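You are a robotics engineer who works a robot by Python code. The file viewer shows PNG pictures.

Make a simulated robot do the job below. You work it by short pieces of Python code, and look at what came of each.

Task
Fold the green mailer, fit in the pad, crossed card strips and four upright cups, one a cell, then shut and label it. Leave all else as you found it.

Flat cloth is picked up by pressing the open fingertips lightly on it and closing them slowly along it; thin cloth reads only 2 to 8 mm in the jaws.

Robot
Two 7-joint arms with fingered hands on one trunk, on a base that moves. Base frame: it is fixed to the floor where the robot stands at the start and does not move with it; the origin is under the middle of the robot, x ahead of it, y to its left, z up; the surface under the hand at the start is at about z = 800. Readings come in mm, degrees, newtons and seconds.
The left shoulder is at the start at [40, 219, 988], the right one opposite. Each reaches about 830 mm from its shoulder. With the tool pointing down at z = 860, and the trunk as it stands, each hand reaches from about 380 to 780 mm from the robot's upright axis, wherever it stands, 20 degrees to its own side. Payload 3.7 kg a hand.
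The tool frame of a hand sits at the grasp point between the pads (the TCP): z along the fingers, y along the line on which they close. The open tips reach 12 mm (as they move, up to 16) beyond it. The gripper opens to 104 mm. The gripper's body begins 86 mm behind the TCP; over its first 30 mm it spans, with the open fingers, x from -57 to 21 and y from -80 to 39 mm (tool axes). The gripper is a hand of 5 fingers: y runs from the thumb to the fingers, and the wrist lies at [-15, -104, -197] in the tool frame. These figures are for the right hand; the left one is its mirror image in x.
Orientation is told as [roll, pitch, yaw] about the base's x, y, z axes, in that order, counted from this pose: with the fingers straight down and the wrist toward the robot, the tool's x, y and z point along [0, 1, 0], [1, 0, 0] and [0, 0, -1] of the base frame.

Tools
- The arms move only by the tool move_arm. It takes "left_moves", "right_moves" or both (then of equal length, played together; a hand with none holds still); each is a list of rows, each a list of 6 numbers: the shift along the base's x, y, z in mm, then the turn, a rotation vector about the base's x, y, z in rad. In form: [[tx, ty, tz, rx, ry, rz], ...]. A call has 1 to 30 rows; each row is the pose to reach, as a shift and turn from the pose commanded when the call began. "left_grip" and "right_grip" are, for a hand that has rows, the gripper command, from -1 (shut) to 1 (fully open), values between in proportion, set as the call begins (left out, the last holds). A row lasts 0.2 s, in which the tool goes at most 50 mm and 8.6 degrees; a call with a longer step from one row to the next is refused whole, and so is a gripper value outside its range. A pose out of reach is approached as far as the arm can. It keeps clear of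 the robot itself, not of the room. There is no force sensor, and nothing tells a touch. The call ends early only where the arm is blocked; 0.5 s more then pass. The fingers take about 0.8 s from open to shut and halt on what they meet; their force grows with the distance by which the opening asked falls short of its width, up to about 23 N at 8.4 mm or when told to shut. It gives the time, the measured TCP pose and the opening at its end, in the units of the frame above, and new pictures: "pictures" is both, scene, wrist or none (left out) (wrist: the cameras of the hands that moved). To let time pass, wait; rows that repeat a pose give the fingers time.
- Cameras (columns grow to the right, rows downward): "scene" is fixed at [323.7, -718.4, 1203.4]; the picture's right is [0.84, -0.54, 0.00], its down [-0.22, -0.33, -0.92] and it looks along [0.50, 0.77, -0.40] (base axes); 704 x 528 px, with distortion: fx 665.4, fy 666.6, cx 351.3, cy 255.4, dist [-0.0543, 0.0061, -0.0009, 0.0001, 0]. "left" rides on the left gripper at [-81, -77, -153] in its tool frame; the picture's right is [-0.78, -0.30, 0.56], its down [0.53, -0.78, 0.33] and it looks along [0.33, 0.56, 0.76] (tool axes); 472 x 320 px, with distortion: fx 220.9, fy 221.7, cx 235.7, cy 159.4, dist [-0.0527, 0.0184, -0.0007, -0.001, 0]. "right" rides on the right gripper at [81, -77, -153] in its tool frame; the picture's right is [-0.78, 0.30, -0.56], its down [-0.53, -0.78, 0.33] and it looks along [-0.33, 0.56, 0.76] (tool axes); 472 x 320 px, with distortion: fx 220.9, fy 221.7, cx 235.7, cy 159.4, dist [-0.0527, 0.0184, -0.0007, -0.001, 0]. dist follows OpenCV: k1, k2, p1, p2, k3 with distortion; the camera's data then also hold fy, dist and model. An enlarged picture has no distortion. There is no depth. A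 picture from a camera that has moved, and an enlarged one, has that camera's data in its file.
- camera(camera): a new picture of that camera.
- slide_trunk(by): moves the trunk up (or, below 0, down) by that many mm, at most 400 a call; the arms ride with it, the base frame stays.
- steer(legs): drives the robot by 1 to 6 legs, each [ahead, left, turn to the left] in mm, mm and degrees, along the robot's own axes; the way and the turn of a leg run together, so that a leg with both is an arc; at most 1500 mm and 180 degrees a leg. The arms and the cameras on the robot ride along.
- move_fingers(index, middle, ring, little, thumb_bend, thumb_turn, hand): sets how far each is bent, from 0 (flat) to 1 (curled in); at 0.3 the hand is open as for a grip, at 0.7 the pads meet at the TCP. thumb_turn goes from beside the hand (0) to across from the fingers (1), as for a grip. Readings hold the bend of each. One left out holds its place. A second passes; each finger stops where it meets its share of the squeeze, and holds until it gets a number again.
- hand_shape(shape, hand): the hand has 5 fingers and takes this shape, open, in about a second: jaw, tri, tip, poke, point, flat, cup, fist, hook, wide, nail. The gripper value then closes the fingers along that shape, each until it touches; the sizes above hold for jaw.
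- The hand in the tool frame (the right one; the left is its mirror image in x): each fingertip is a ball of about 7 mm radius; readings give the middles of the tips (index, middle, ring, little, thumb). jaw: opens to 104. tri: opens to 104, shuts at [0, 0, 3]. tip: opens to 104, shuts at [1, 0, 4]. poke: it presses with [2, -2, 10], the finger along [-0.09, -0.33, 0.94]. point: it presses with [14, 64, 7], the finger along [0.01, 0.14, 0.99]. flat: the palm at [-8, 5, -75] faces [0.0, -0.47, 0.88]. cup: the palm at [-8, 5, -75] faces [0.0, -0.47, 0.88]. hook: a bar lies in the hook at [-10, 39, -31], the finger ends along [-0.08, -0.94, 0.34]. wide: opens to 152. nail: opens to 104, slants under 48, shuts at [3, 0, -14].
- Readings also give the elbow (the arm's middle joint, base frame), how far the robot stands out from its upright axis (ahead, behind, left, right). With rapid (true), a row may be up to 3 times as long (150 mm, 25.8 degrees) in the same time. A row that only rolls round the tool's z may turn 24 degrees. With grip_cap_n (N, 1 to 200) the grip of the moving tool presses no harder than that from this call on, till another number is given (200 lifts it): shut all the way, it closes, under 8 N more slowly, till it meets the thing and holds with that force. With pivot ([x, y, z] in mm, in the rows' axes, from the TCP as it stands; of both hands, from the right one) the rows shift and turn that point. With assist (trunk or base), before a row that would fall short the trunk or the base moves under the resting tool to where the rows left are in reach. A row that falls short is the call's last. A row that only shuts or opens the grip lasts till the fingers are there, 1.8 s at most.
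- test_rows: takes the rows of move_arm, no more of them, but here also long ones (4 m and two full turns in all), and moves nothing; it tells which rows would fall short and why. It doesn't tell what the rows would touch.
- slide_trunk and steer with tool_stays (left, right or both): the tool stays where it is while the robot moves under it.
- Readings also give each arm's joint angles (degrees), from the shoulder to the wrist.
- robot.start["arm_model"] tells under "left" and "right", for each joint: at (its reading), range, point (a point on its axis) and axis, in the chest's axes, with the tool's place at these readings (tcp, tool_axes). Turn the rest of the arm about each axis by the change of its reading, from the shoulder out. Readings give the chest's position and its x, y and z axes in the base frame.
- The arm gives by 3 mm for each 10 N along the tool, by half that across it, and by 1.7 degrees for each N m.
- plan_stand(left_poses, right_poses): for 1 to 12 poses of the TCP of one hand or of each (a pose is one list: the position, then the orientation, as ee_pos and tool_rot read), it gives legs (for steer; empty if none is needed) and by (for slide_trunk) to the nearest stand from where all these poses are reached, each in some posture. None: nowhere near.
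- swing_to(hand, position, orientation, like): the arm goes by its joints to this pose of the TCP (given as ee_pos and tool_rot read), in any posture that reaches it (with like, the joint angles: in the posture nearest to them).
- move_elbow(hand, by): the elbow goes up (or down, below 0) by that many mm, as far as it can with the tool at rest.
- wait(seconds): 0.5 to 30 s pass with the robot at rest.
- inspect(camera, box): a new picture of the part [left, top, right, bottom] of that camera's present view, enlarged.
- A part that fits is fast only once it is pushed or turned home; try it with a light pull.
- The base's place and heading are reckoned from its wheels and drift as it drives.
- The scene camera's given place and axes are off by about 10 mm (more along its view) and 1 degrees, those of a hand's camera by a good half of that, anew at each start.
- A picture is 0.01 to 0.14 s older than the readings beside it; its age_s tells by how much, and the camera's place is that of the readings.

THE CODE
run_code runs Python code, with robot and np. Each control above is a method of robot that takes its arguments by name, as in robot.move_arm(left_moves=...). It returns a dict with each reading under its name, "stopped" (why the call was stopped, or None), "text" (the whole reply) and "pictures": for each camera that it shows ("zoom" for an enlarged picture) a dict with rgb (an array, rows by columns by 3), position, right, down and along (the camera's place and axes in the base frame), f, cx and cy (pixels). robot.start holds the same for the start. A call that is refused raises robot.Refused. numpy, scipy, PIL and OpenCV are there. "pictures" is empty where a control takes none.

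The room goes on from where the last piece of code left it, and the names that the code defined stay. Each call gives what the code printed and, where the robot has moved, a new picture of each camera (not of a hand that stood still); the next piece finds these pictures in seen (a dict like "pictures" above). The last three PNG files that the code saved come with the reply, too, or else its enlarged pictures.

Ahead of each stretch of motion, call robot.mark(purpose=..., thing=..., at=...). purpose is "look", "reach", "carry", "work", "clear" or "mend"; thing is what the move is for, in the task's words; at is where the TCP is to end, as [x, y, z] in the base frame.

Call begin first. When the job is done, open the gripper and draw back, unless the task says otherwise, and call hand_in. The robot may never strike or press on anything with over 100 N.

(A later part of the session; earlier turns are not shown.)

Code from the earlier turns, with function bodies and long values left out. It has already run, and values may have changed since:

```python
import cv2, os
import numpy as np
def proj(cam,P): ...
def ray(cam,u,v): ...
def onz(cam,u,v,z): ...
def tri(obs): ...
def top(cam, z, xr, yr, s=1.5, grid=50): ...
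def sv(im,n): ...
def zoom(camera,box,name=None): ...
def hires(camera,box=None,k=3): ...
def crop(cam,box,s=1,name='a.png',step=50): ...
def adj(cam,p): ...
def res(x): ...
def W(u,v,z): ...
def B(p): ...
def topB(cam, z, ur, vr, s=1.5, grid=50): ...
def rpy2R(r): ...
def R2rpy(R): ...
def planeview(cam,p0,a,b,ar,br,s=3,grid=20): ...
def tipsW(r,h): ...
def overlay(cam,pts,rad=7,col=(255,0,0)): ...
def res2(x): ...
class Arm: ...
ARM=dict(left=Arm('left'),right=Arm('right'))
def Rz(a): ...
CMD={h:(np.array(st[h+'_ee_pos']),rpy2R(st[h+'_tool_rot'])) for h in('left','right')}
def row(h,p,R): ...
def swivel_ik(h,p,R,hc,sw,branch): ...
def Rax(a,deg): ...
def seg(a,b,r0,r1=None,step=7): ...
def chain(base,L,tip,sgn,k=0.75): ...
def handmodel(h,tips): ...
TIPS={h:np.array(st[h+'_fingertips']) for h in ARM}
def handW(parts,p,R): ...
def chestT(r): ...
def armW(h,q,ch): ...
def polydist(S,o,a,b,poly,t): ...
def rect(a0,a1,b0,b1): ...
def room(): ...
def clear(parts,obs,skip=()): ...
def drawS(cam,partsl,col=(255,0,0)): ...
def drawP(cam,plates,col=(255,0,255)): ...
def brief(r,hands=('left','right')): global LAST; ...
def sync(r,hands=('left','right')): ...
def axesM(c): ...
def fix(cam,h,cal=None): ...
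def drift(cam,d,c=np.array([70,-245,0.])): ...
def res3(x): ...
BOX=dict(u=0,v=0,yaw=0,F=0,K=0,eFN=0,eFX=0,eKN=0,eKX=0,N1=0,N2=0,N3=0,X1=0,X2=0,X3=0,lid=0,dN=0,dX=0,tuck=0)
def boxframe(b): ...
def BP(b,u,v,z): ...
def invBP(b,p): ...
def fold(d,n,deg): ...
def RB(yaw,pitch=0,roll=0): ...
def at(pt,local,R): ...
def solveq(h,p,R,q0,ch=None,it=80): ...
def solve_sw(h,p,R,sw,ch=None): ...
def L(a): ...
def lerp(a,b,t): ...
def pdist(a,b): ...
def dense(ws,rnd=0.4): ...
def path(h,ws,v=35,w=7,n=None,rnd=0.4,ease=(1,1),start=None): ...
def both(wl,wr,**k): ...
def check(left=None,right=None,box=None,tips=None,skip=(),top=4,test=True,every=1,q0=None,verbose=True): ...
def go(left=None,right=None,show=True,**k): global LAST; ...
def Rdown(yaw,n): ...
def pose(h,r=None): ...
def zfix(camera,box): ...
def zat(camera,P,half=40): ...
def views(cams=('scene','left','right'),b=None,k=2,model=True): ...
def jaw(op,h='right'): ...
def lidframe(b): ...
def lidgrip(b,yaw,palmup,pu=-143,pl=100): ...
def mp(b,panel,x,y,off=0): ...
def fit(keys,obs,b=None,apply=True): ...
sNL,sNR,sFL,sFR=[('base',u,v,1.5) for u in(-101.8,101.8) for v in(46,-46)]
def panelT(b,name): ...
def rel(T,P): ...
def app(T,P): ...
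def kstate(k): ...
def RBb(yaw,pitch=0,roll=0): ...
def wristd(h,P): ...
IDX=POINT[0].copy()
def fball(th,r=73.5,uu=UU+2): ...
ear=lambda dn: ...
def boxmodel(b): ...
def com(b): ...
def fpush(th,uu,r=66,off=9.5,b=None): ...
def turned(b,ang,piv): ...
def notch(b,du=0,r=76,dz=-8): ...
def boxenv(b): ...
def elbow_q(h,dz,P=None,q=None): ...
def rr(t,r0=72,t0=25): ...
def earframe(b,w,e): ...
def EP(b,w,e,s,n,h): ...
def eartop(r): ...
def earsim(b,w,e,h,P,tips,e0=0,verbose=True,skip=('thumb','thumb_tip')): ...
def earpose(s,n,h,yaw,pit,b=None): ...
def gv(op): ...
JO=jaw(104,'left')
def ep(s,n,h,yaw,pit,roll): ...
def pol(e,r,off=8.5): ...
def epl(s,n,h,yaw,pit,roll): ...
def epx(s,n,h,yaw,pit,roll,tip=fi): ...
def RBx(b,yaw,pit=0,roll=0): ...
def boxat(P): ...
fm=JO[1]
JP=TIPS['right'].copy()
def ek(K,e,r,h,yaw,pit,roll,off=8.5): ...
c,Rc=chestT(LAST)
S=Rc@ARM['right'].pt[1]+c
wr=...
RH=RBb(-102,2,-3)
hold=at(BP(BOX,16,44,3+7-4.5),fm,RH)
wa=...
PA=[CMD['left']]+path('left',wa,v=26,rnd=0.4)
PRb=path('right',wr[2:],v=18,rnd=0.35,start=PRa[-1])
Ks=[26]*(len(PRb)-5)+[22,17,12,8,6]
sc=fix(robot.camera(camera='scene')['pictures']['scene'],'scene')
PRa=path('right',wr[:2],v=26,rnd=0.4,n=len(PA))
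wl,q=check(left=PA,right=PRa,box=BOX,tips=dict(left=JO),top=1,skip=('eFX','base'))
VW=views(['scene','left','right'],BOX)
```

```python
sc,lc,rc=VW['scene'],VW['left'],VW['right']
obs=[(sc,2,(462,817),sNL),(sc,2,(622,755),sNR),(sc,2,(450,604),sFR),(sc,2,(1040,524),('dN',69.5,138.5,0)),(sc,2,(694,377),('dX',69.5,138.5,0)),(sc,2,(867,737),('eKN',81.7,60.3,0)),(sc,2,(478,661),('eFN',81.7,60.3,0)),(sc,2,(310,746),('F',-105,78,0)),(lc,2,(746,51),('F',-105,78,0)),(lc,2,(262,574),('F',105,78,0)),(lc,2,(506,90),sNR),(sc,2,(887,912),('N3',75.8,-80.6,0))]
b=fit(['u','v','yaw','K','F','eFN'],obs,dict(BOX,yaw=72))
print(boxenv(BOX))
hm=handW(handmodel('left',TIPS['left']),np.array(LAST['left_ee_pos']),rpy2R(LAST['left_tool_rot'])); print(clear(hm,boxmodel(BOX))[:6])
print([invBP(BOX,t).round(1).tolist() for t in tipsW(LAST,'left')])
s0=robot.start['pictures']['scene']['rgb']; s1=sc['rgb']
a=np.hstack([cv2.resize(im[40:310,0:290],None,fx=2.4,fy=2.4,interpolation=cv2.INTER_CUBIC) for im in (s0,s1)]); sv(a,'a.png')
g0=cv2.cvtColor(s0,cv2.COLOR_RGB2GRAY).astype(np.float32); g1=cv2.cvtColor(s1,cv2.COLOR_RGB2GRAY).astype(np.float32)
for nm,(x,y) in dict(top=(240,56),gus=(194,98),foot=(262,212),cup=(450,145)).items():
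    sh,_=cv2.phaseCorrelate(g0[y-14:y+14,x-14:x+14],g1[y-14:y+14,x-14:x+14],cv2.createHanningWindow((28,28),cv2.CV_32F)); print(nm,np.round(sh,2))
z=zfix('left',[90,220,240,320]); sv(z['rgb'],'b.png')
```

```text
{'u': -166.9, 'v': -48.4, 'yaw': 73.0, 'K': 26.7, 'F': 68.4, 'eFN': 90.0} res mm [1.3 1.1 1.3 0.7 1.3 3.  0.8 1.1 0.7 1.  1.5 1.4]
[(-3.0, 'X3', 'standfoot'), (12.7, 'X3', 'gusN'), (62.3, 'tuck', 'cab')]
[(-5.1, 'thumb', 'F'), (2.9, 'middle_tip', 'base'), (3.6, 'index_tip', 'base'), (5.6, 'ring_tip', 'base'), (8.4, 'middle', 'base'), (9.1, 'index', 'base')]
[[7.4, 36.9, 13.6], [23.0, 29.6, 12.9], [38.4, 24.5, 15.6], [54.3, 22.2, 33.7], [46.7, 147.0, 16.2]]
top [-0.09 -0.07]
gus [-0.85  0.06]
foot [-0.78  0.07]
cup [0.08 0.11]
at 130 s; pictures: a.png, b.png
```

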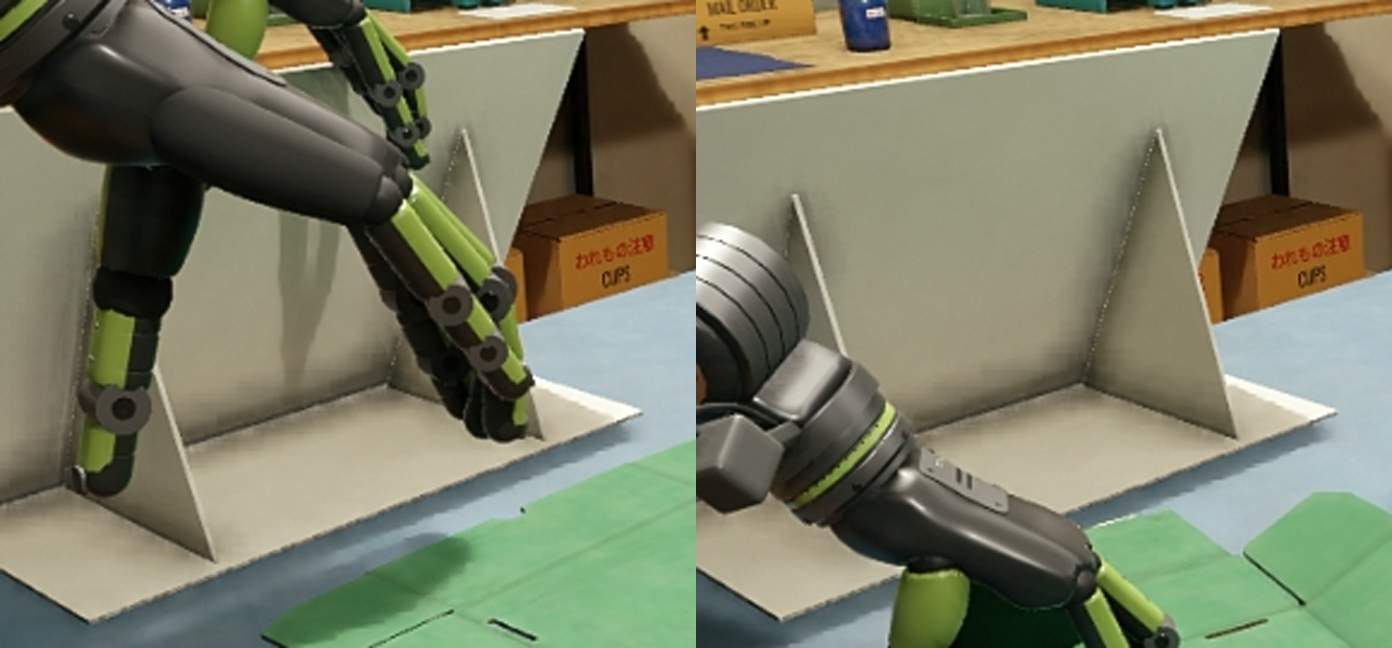

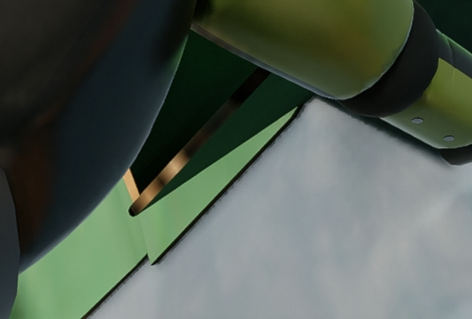

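```python
o,M=earframe(BOX,'K','N'); print('index in ear frame',((tipsW(LAST,'right')[0]-o)@M).round(0))
wr=[at(EP(BOX,'K','N',-67,-27,48),IDX,RBb(-16,-47,2)),ek(26.5,8,67,46,-15,-47,2),ek(28,35,66,44,-16,-44,3),ek(29,65,66,42,-19,-38,5),ek(27,95,64,42,-22,-31,5),ek(22,125,62,42,-23,-24,4),ek(14,152,60,44,-23,-17,0),ek(6,172,58,45,-23,-13,-3)]
print([round(wristd('right',P)) for P in wr])
PRb=path('right',wr,v=18,rnd=0.35)
es=earsim(BOX,'K','N','right',PRb,JP,skip=())
Ks=[26.5]*(len(PRb)-5)+[22,17,12,8,6]
wl,q2=check(right=PRb,box=[dict(BOX,K=k) for k in Ks],top=1,skip=('eKN',)); print([w for w in wl if w[1][0]=='r'][:8])
```

```text
index in ear frame [-78. -31.  40.]
[587, 568, 533, 492, 465, 465, 474, 482]
[(-6, 'index', 86, 47), (6, 'index', 85, 50), (17, 'index', 86, 49), (29, 'index', 81, 47), (41, 'index', 82, 46), (52, 'index_tip', 65, 40), (67, 'index_tip', 65, 39), (83, 'index_tip', 63, 40), (100, 'index_tip', 61, 42), (120, 'index_tip', 58, 45), (142, 'index_tip', 54, 47), (166, 'index_tip', 53, 49), (183, 'index_tip', 53, 48), (190, 'index_tip', 55, 47)]
14 rows; closest: [(-7.1, 'l:thumb', 'F', 0)]
  arm: [(155.6, 'l:middle', 'r:index_tip', 10), (156.5, 'l:middle', 'r:index', 10), (158.4, 'l:index', 'r:index_tip', 9)]
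   right q [48, 38, -43, 83, 74, -55, -27] elbow [-441. -424.  928.]
   ['every row is in reach']
[(7.0, 'r:index_tip', 'K', 13), (8.3, 'r:thumb', 'N3', 3), (12.4, 'r:index', 'K', 13), (14.6, 'r:index_tip', 'table', 13), (20.0, 'r:index', 'table', 13), (22.0, 'r:palm', 'N3', 0), (22.4, 'r:thumb', 'K', 13), (25.5, 'r:thumb_tip', 'N3', 2)]
at 130 s; pictures: scene
```

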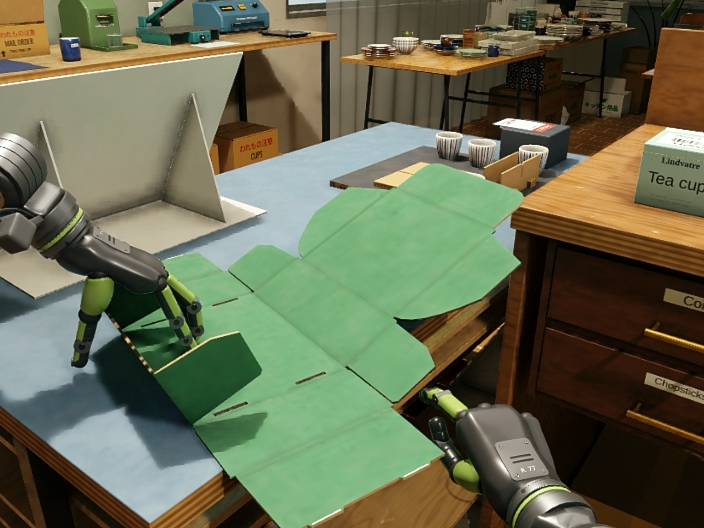

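```python
robot.mark(purpose='work',thing='near ear of the back wall',at=PRb[-1][0].tolist())
r=go(right=PRb[:10])
VW=views(['scene','left','right'],dict(BOX,eKN=120,K=23))
```

```text
t 132.2 stopped: None robot [67.7, -245.5, 19.3] chest [68.6, -245.2, 1089.9]
  right B [-118.8 -211.1  840.6] rpyB [  4.1 -25.5  50.1] open 0.2 q [37, 45, -30, 90, 92, -52, -38] elbowB [-486. -456.  916.]
   right lag [-0.  -0.3 -0.2] deg 0.2 tipsB [[-93.7, -158.7, 869.0], [-127.7, -243.5, 888.5], [-119.3, -257.1, 891.7], [-110.3, -266.5, 894.2], [-121.4, -188.1, 879.6]]
at 132 s; pictures: scene, right, a.png, b.png, c.png
```

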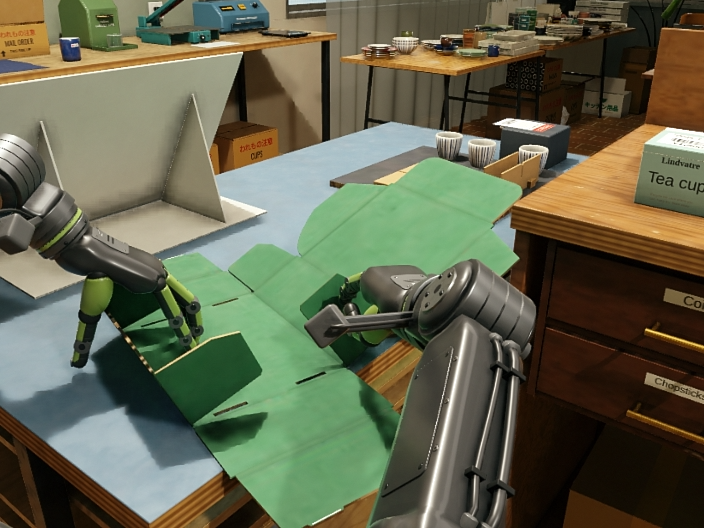

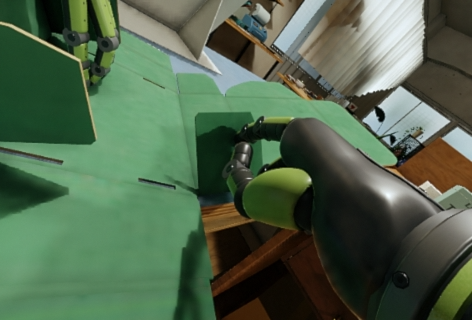

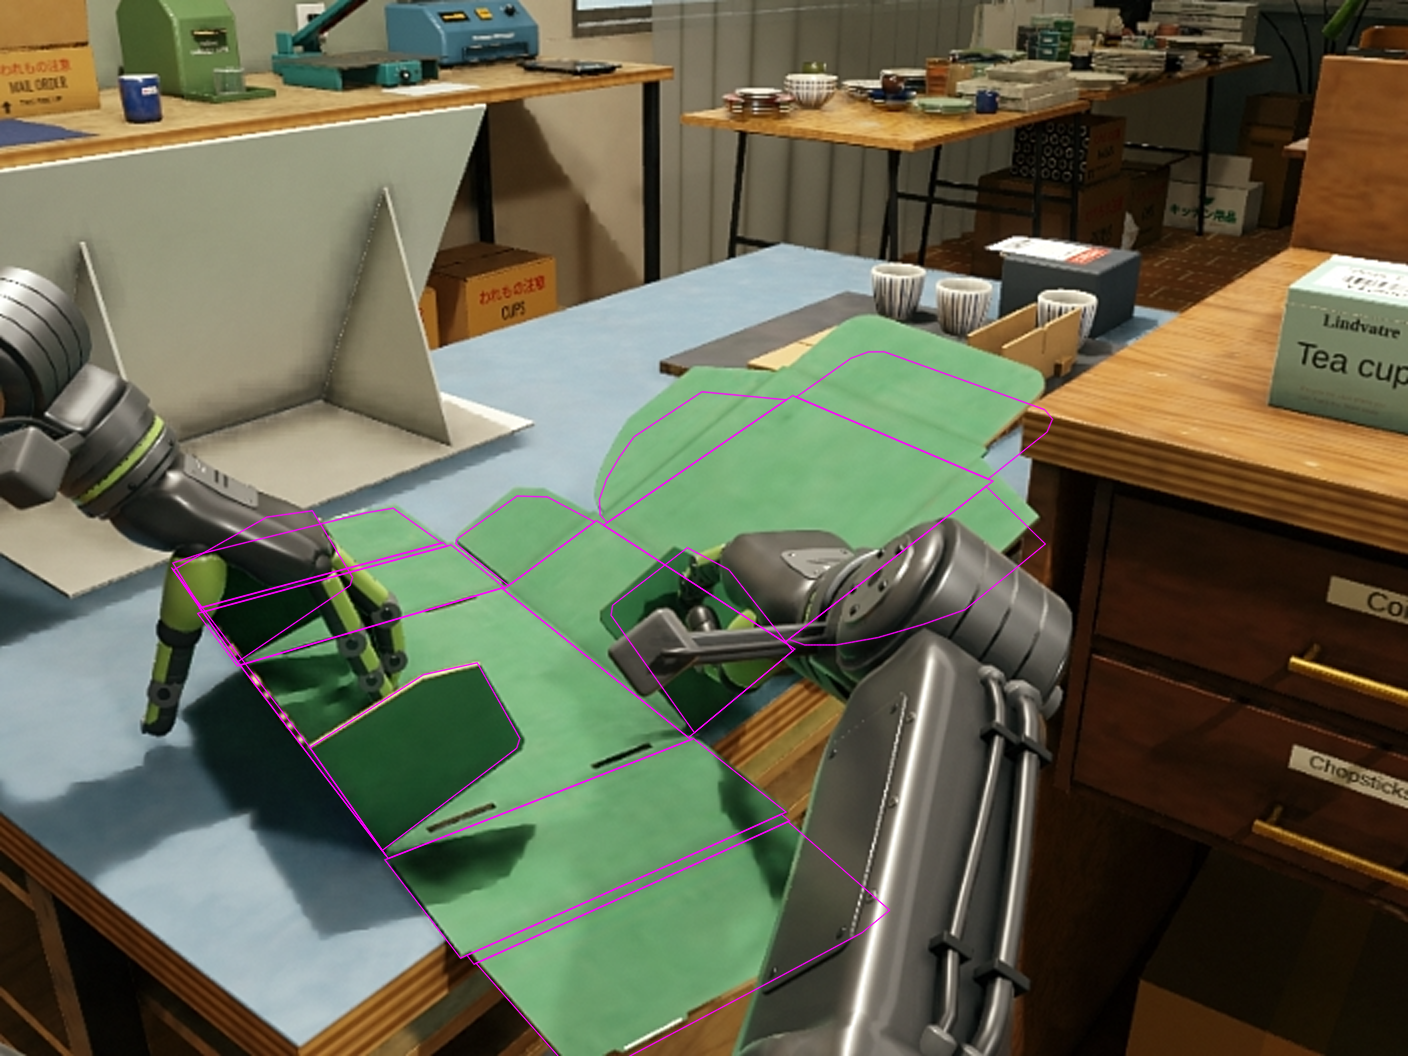

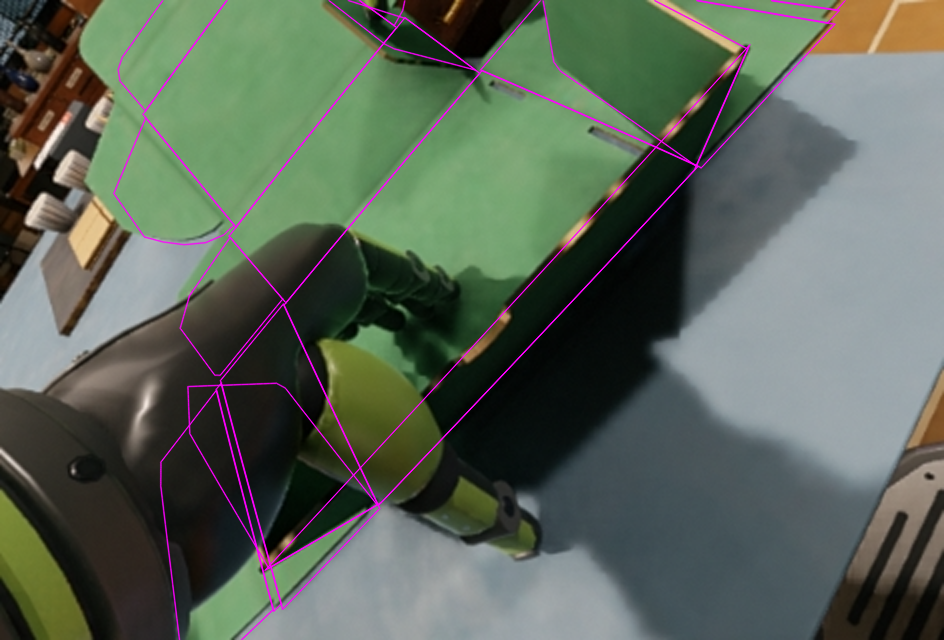

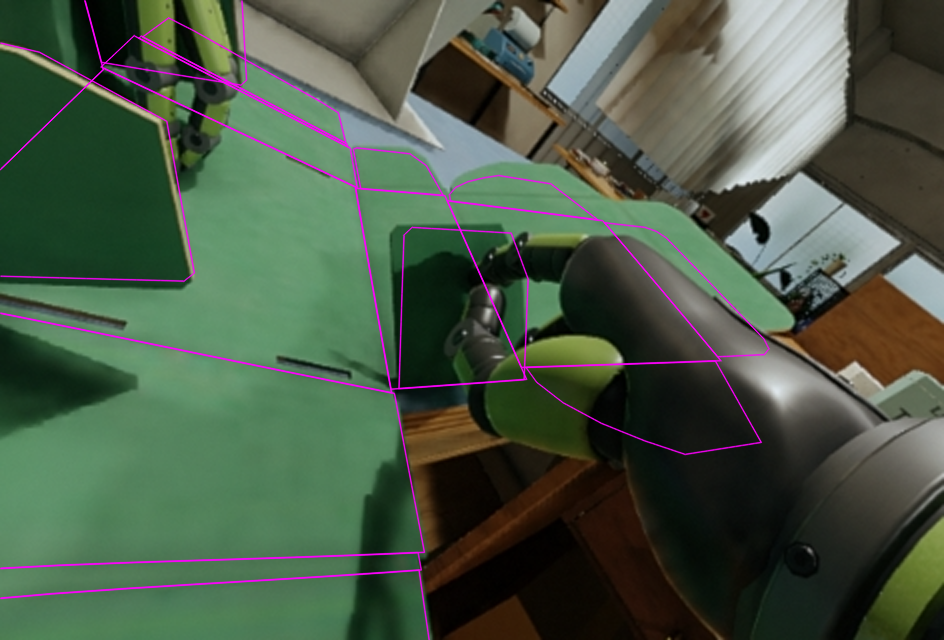

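```python
r=go(right=PRb[10:13])
VW=views(['scene','left','right'],dict(BOX,eKN=170,K=12))
```

```text
t 133.4 stopped: None robot [67.7, -245.5, 19.3] chest [68.6, -245.1, 1090.0]
  right B [ -90.6 -190.8  811.6] rpyB [ -2.  -14.   50.2] open 0.2 q [47, 39, -41, 85, 75, -55, -28] elbowB [-443. -424.  926.]
   right lag [-1.4 -0.2 -1.2] deg 0.3 tipsB [[-62.3, -134.6, 826.3], [-97.9, -211.7, 865.8], [-89.7, -224.7, 871.4], [-80.8, -233.7, 875.5], [-90.4, -159.9, 844.8]]
at 133 s; pictures: scene, right, a.png, b.png, c.png
```

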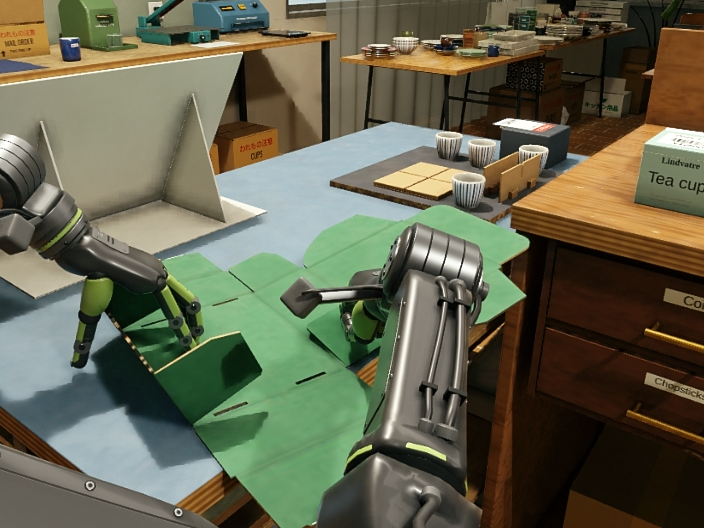

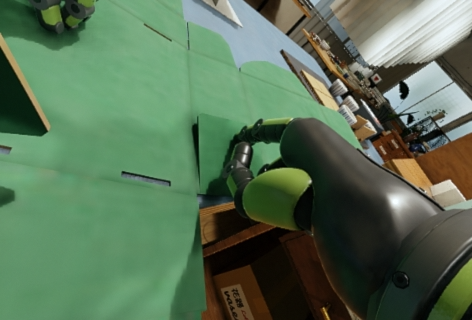

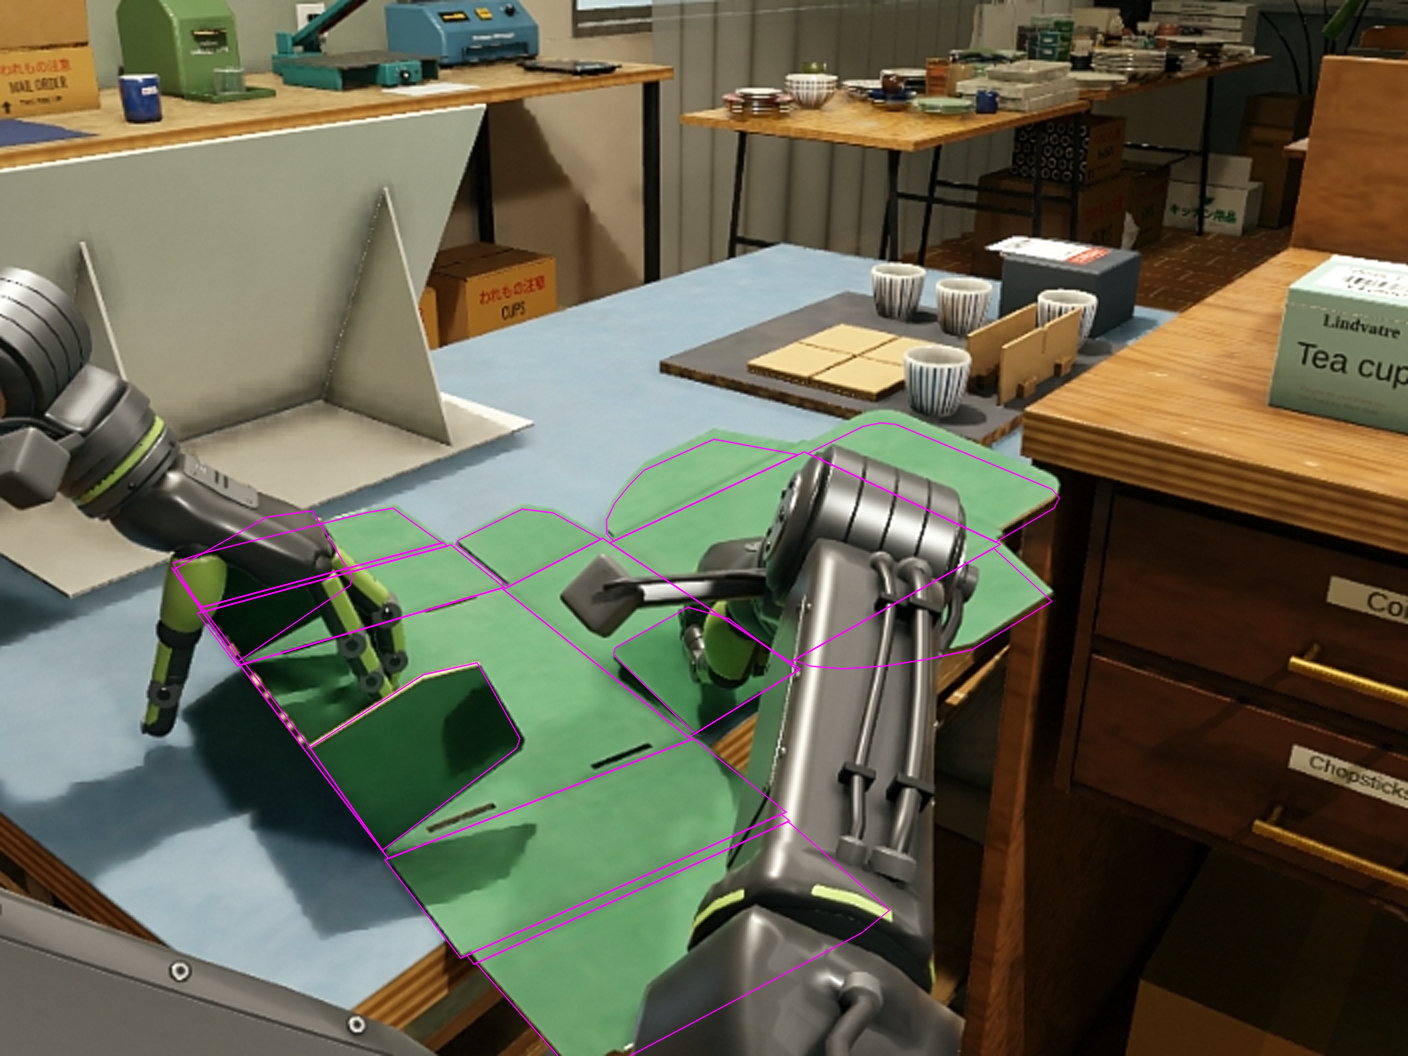

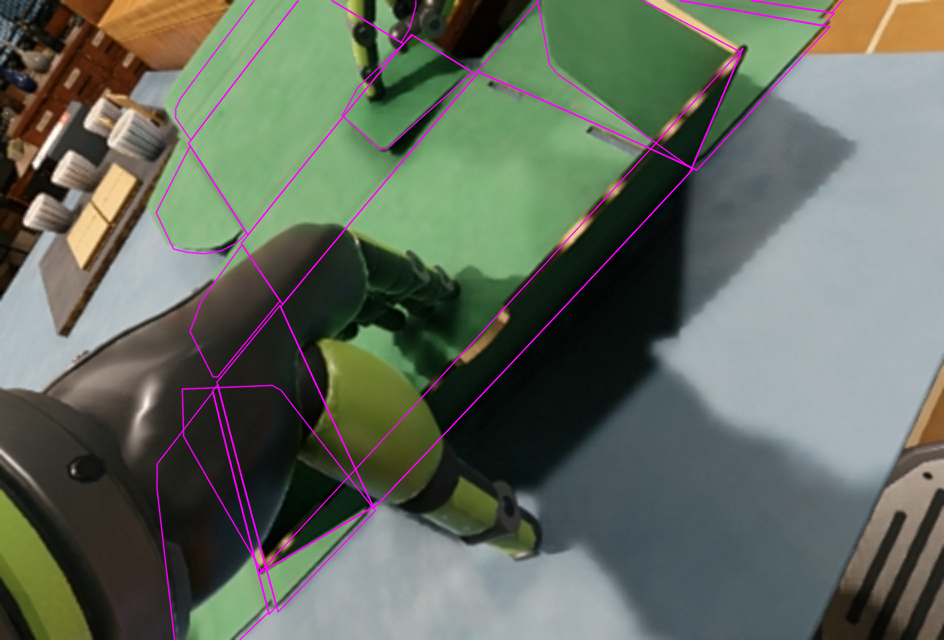

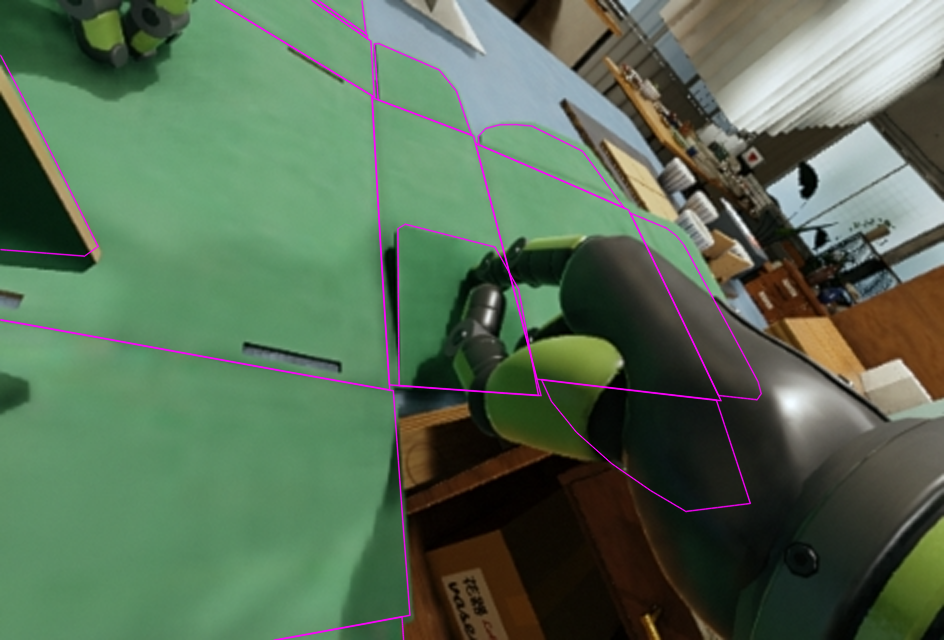

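```python
def kpt(K,r=66,h=55,e='N',b=None): return EP(dict(b or BOX,K=K),'K',e,0,r,h)
TIPC=np.array([1,0,4.])
RK=RBb(-12,-8,0)
for K_ in (18,40,60,92):
    P=at(kpt(K_),TIPC,RK); print(K_,round(wristd('right',P)),invBP(BOX,P[0]).round(0))
bK=dict(BOX,K=19,eKN=89)
above=at(kpt(19)+[0,0,42],TIPC,RK)
wr=[ek(16,145,66,46,-21,-15,0),ek(19,115,84,50,-18,-13,0),above]
PR=path('right',wr,v=24,rnd=0.4)
wl,q2=check(right=PR,box=bK,top=1,skip=('eKN',)); print([w for w in wl if w[1][0]=='r'][:4])
earsim(bK,'K','N','right',PR,JP,skip=())
robot.mark(purpose='reach',thing='near ear of the back wall',at=kpt(19).tolist())
r=go(right=PR)
r=robot.hand_shape(shape='tip',hand='right'); brief(r,['right']); print(r['right_fingertips']); TIPO=TIPS['right'].copy()
BOX.update(bK)
VW=views(['scene','left','right'],BOX)
```

```text
18 511 [-106. -119.   85.]
40 479 [-106.  -87.   91.]
60 451 [-106.  -58.   86.]
92 416 [-106.  -19.   58.]
7 rows; closest: [(16.5, 'r:index_tip', 'K', 0)]
  arm: [(157.2, 'l:middle', 'r:index_tip', 1), (157.9, 'l:middle', 'r:index', 0), (161.3, 'l:index', 'r:index_tip', 2)]
   right q [66, 34, -42, 75, 84, -77, -33] elbow [-388. -405.  994.]
   ['every row is in reach']
[(16.5, 'r:index_tip', 'K', 0), (21.6, 'r:index', 'K', 0), (31.8, 'r:index_tip', 'lid', 0), (33.5, 'r:index_tip', 'table', 0)]
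[(163, 'index_tip', 57, 47), (141, 'index_tip', 65, 48), (123, 'index_tip', 75, 49), (-99, None, 0, 0), (-99, None, 0, 0), (-99, None, 0, 0), (-99, None, 0, 0)]
t 135.9 stopped: None robot [67.7, -245.5, 19.3] chest [70.4, -245.3, 1090.6]
  right B [ -85.1 -187.   927.7] rpyB [ 0.2 -8.1 60.8] open 96.4 q [66, 35, -42, 76, 85, -77, -33] elbowB [-390. -411.  995.]
   right lag [ 0.2 -3.1  1.2] deg 0.3 tipsB [[-67.1, -125.6, 936.5], [-83.6, -205.0, 983.4], [-72.6, -215.8, 988.9], [-61.9, -222.6, 992.6], [-88.1, -154.3, 959.0]]
t 136.8 stopped: None robot [67.7, -245.5, 19.3] chest [70.4, -245.3, 1090.6]
  right B [ -85.1 -187.1  927.6] rpyB [ 0.2 -8.1 60.8] open 98.9 q [66, 35, -42, 76, 85, -77, -33] elbowB [-390. -411.  995.]
[[0.9, 58.7, 2.2], [-8.7, -4.0, -48.3], [-25.0, -8.2, -58.6], [-35.7, -9.4, -63.2], [0.9, -56.3, 3.3]]
at 137 s; pictures: scene, right, a.png, b.png, c.png
```

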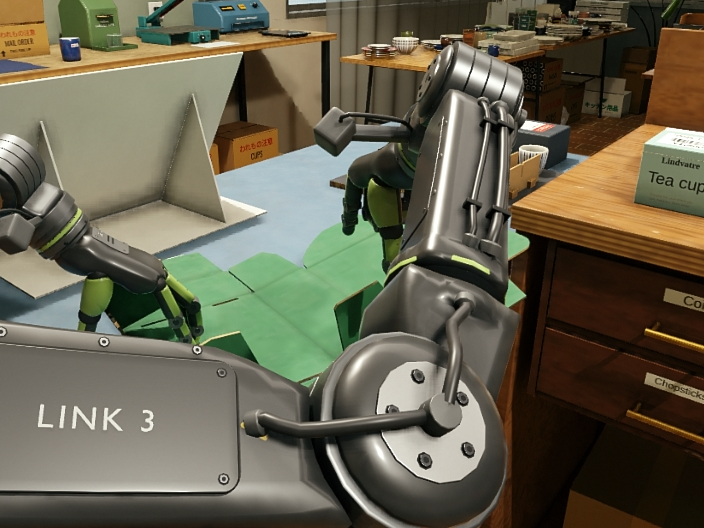

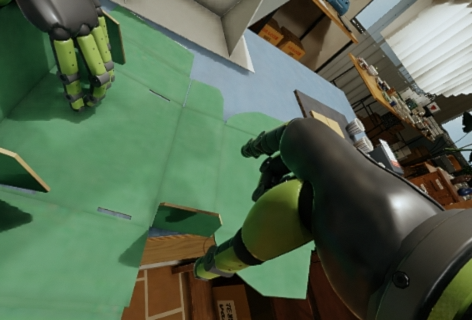

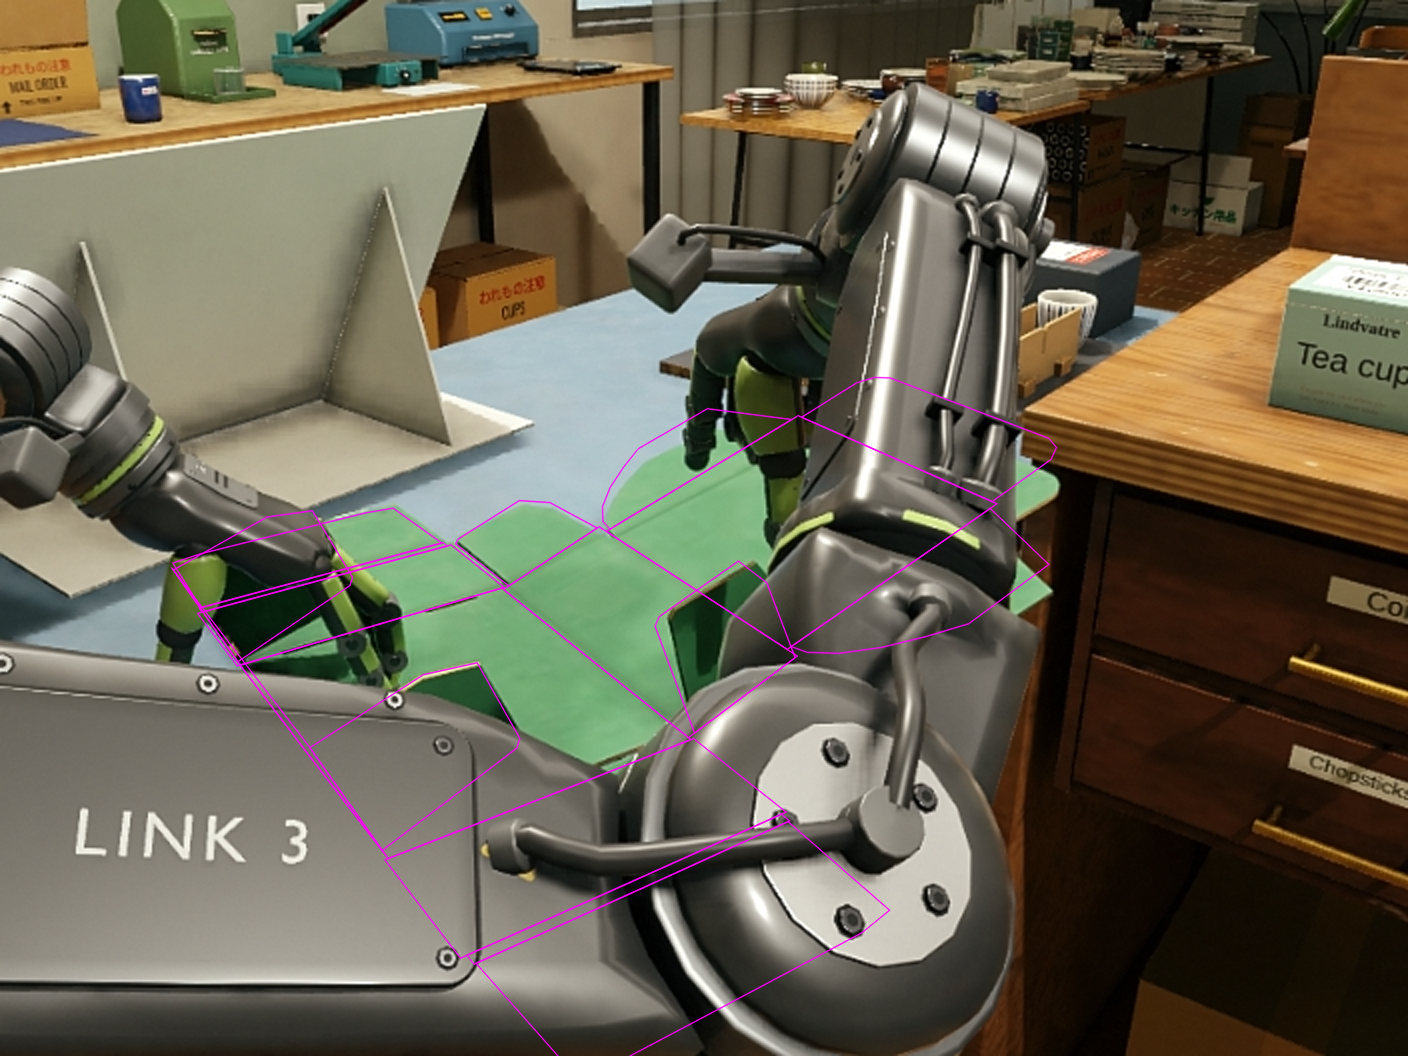

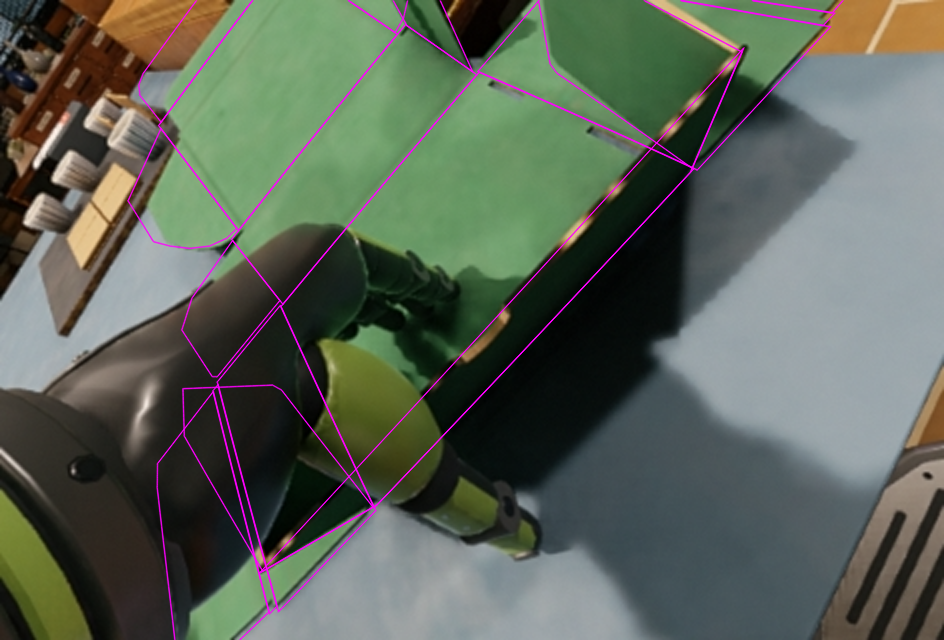

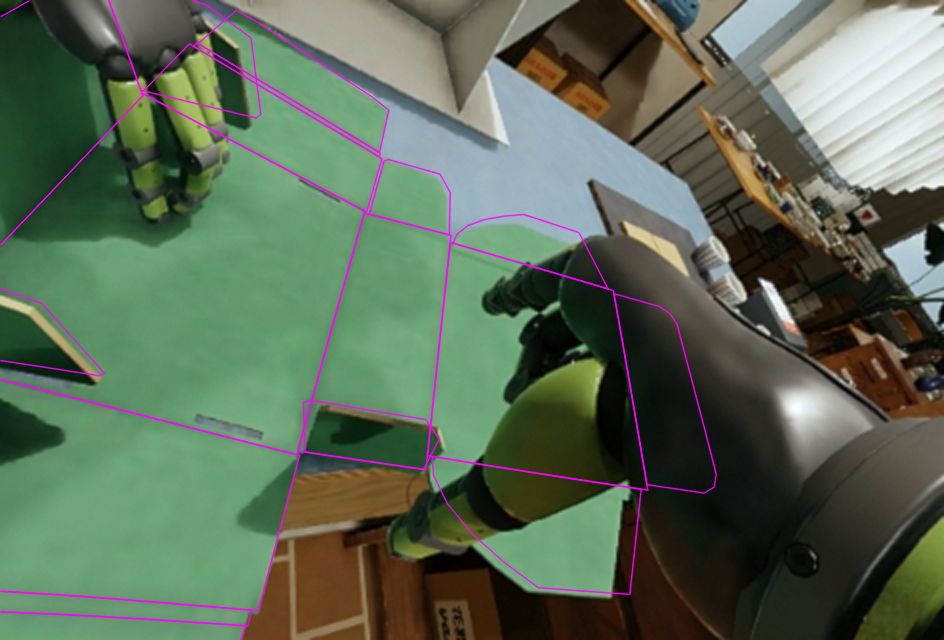

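```python
sc,lc,rc=VW['scene'],VW['left'],VW['right']
obs=[(rc,2,(321,409),('eKN',81.7,6,0)),(rc,2,(436,425),('eKN',81.7,60.3,0)),(sc,2,(667,613),('eKN',81.7,6,0)),(sc,2,(748,561),('eKN',81.7,60.3,0)),(rc,2,(238,50),('eFX',81.7,60.3,0)),(rc,2,(249,127),('eFX',81.7,6,0)),(rc,2,(229,427),sNR),(rc,2,(319,190),sFR),(lc,2,(506,90),sNR),(sc,2,(450,604),sFR),(rc,2,(97,380),('eFN',81.7,6,0)),(rc,2,(31,306),('eFN',81.7,60.3,0)),(sc,2,(478,661),('eFN',81.7,60.3,0))]
b=fit(['u','v','yaw','K','eKN','eFX','F','eFN'],obs)
TS=np.array([[1,7,4],[-8.7,-4,-48.3],[-25,-8.2,-58.6],[-35.7,-9.4,-63.2],[1,-7.5,4]])
def tipj(op,h='right'):
    T=TS+(TIPO-TS)*op/100; T[:,0]*=1 if h=='right' else -1; return T
pk=mp(BOX,'eKN',66,54)
G=at(pk,TIPC,RK)
PR=path('right',[G],v=16)
wl,_=check(right=PR,box=BOX,tips=dict(right=tipj(34)),top=1); print([w for w in wl if w[1][0]=='r'][:6])
for K_ in (30,45,62,80,92):
    P=at(kpt(K_,66,54),TIPC,RBb(-10,-8,-(K_-14)*0.2)); wl,_=check(right=[P],box=dict(BOX,K=K_,eKN=90),tips=dict(right=tipj(3)),verbose=False,test=False); print(K_,[w for w in wl if w[1][0]=='r' and w[1] not in('r:index_tip','r:thumb_tip','r:index','r:thumb')][:4])
```

```text
{'u': -166.8, 'v': -48.8, 'yaw': 72.9, 'K': 14.8, 'eKN': 88.5, 'eFX': 102.0, 'F': 67.7, 'eFN': 88.0} res mm [2.2 1.1 0.4 1.4 1.8 1.  0.2 1.  1.2 1.1 1.7 0.6 1.6]
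5 rows; closest: [(13.4, 'r:thumb_tip', 'eKN', 2)]
  arm: [(178.8, 'l:middle', 'r:index', 4), (179.8, 'l:index', 'r:index', 4), (184.3, 'l:middle', 'r:index_tip', 1)]
   right q [61, 34, -43, 74, 84, -73, -37] elbow [-395. -406.  975.]
   ['every row is in reach']
[(13.4, 'r:thumb_tip', 'eKN', 2), (13.8, 'r:middle', 'eKN', 4), (15.3, 'r:index_tip', 'eKN', 4), (16.1, 'r:thumb', 'eKN', 2), (17.7, 'r:index', 'eKN', 4), (28.2, 'r:ring', 'eKN', 4)]
30 [(15.2, 'r:middle', 'eKN', 0), (30.0, 'r:ring', 'eKN', 0), (30.3, 'r:middle_tip', 'eKN', 0), (44.2, 'r:little', 'eKN', 0)]
45 [(17.1, 'r:middle', 'eKN', 0), (29.7, 'r:ring', 'eKN', 0), (31.8, 'r:middle_tip', 'eKN', 0), (42.6, 'r:little', 'eKN', 0)]
62 [(17.5, 'r:middle', 'eKN', 0), (26.6, 'r:ring', 'eKN', 0), (33.5, 'r:middle_tip', 'eKN', 0), (39.3, 'r:little', 'eKN', 0)]
80 [(15.6, 'r:middle', 'eKN', 0), (23.7, 'r:ring', 'eKN', 0), (32.2, 'r:middle_tip', 'eKN', 0), (36.0, 'r:little', 'eKN', 0)]
92 [(13.2, 'r:middle', 'eKN', 0), (21.0, 'r:ring', 'eKN', 0), (28.7, 'r:little', 'dN', 0), (28.7, 'r:palm', 'dN', 0)]
at 137 s; pictures: scene
```

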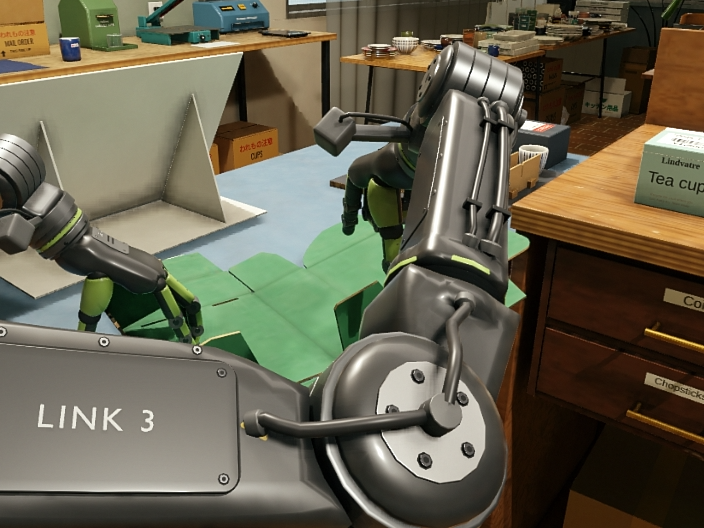

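```python
PRr,PRh=64,52
pk=mp(BOX,'eKN',PRr,PRh)
G=at(pk,TIPC,RK)
PR=path('right',[G],v=16)
robot.mark(purpose='reach',thing='near ear of the back wall',at=G[0].tolist())
r=go(right=PR,right_grip=gv(30),show=False)
r=go(right=[G],right_grip=-1); print(r['right_fingertips'])
o,M=earframe(BOX,'K','N'); print(((tipsW(r,'right')[[0,4]]-o)@M).round(1))
VW=views(['right'],BOX)
```

```text
t 140.2 stopped: None robot [67.7, -245.5, 19.3] chest [70.7, -245.2, 1090.6]
  right B [ -84.6 -188.2  879.5] rpyB [ 0.2 -8.1 60.8] open 0.2 q [61, 34, -42, 74, 84, -73, -36] elbowB [-394. -406.  973.]
   right lag [-2.1 -1.3  0.2] deg 0.3 tipsB [[-84.3, -184.0, 876.6], [-82.4, -203.2, 931.2], [-70.8, -214.0, 938.4], [-62.8, -221.6, 944.4], [-88.6, -195.3, 876.3]]
[[1.7, 3.4, 3.4], [-9.1, -4.6, -52.9], [-24.5, -7.3, -60.6], [-35.1, -9.1, -67.0], [0.0, -8.5, 2.0]]
[[ -0.1  65.7  50.7]
 [-12.2  65.6  49.8]]
at 140 s; pictures: scene, right, a.png
```

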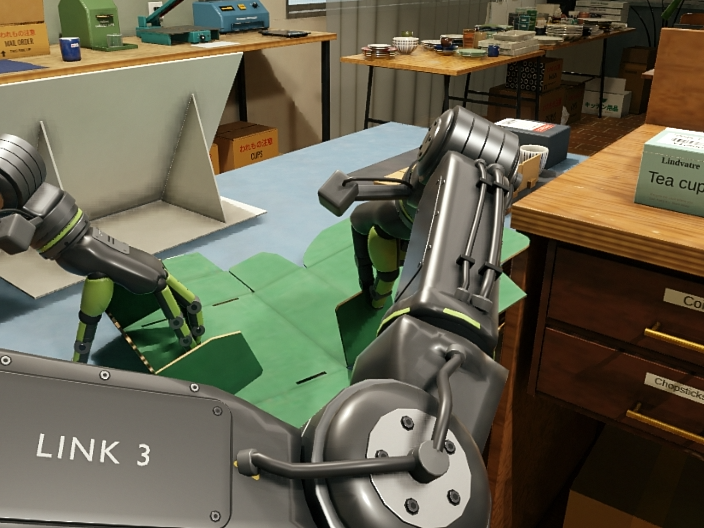

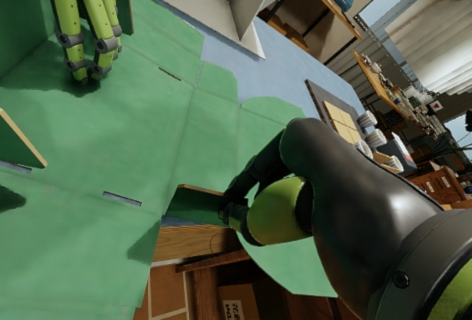

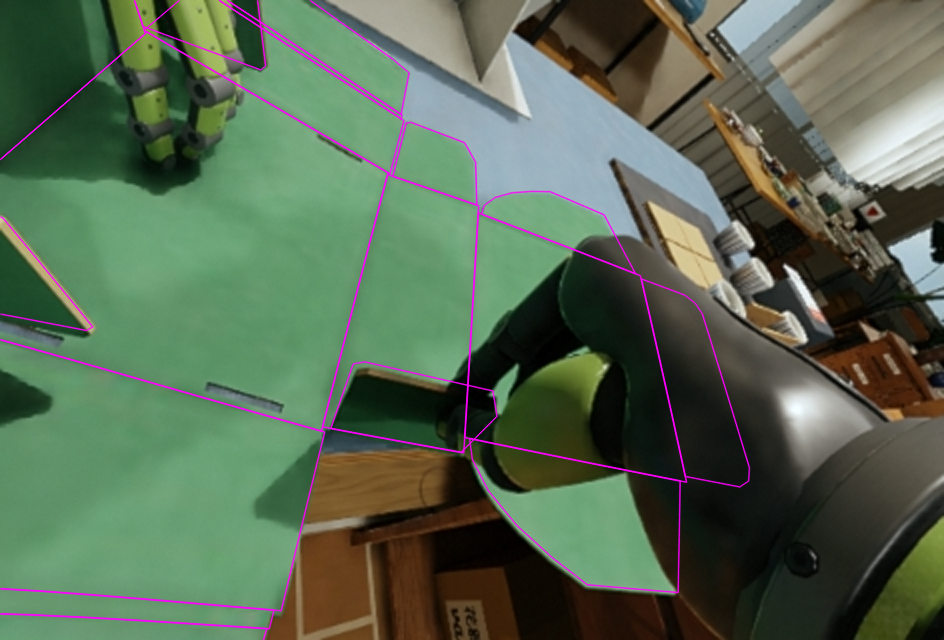

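```python
PC=np.array([0.85,-2.5,2.7]); PRr,PRh=65.6,50.3
def kgrip(K_,s=0.5,press=0,b=None):
    f=1-press/np.hypot(PRr,PRh)
    return at(EP(dict(b or BOX,K=K_),'K','N',s,PRr*f,PRh*f),PC,RBb(-12+(K_-15)*0.06,-8,-(K_-15)*0.12))
off0=CMD['right'][0]-np.array(LAST['right_ee_pos'])
ws=[kgrip(K_,s=s_,press=p_) for K_,s_,p_ in ((25,-3,0),(35,-1,0.3),(45,0,0.6),(54,0.5,1.2),(62,0.5,2))]
ws=[(p+off0*(1-i/5),R) for i,(p,R) in enumerate(ws)]
PR=path('right',ws,v=11)
Kl=np.linspace(15,62,len(PR))
wl,_=check(right=PR,box=[dict(BOX,K=k) for k in Kl],top=1,skip=('eKN',)); print([w for w in wl if w[1][0]=='r'][:3])
robot.mark(purpose='work',thing='back wall of the green mailer',at=PR[-1][0].tolist())
r=go(right=PR); print(r['right_fingertips'])
BOX.update(K=62,eKN=90)
VW=views(['scene','left','right'],BOX)
```

```text
8 rows; closest: [(-7.6, 'l:thumb', 'F', 0)]
  arm: [(128.5, 'l:palm', 'r:index', 7), (128.5, 'l:palm', 'r:palm', 7), (131.6, 'l:index', 'r:index', 6)]
   right q [54, 41, -43, 97, 78, -69, -26] elbow [-431. -438.  956.]
   ['every row is in reach']
[(49.5, 'r:little', 'dN', 7), (50.4, 'r:little', 'lid', 7), (53.8, 'r:ring', 'lid', 7)]
t 142.3 stopped: None robot [67.7, -245.5, 19.3] chest [70.6, -245.7, 1090.1]
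  right B [-145.4 -165.9  879.1] rpyB [-5.7 -8.  63.9] open 0.2 q [54, 42, -44, 98, 79, -68, -26] elbowB [-434. -442.  961.]
   right lag [-0.3 -3.6  2.5] deg 0.1 tipsB [[-144.8, -161.7, 875.3], [-147.6, -177.8, 937.1], [-134.8, -186.6, 945.9], [-125.8, -193.6, 950.5], [-147.9, -172.6, 876.3]]
[[1.8, 3.5, 4.2], [-9.1, -3.4, -58.4], [-25.3, -4.5, -65.9], [-36.9, -6.1, -69.6], [-0.5, -7.4, 1.8]]
at 142 s; pictures: scene, right, a.png, b.png, c.png
```

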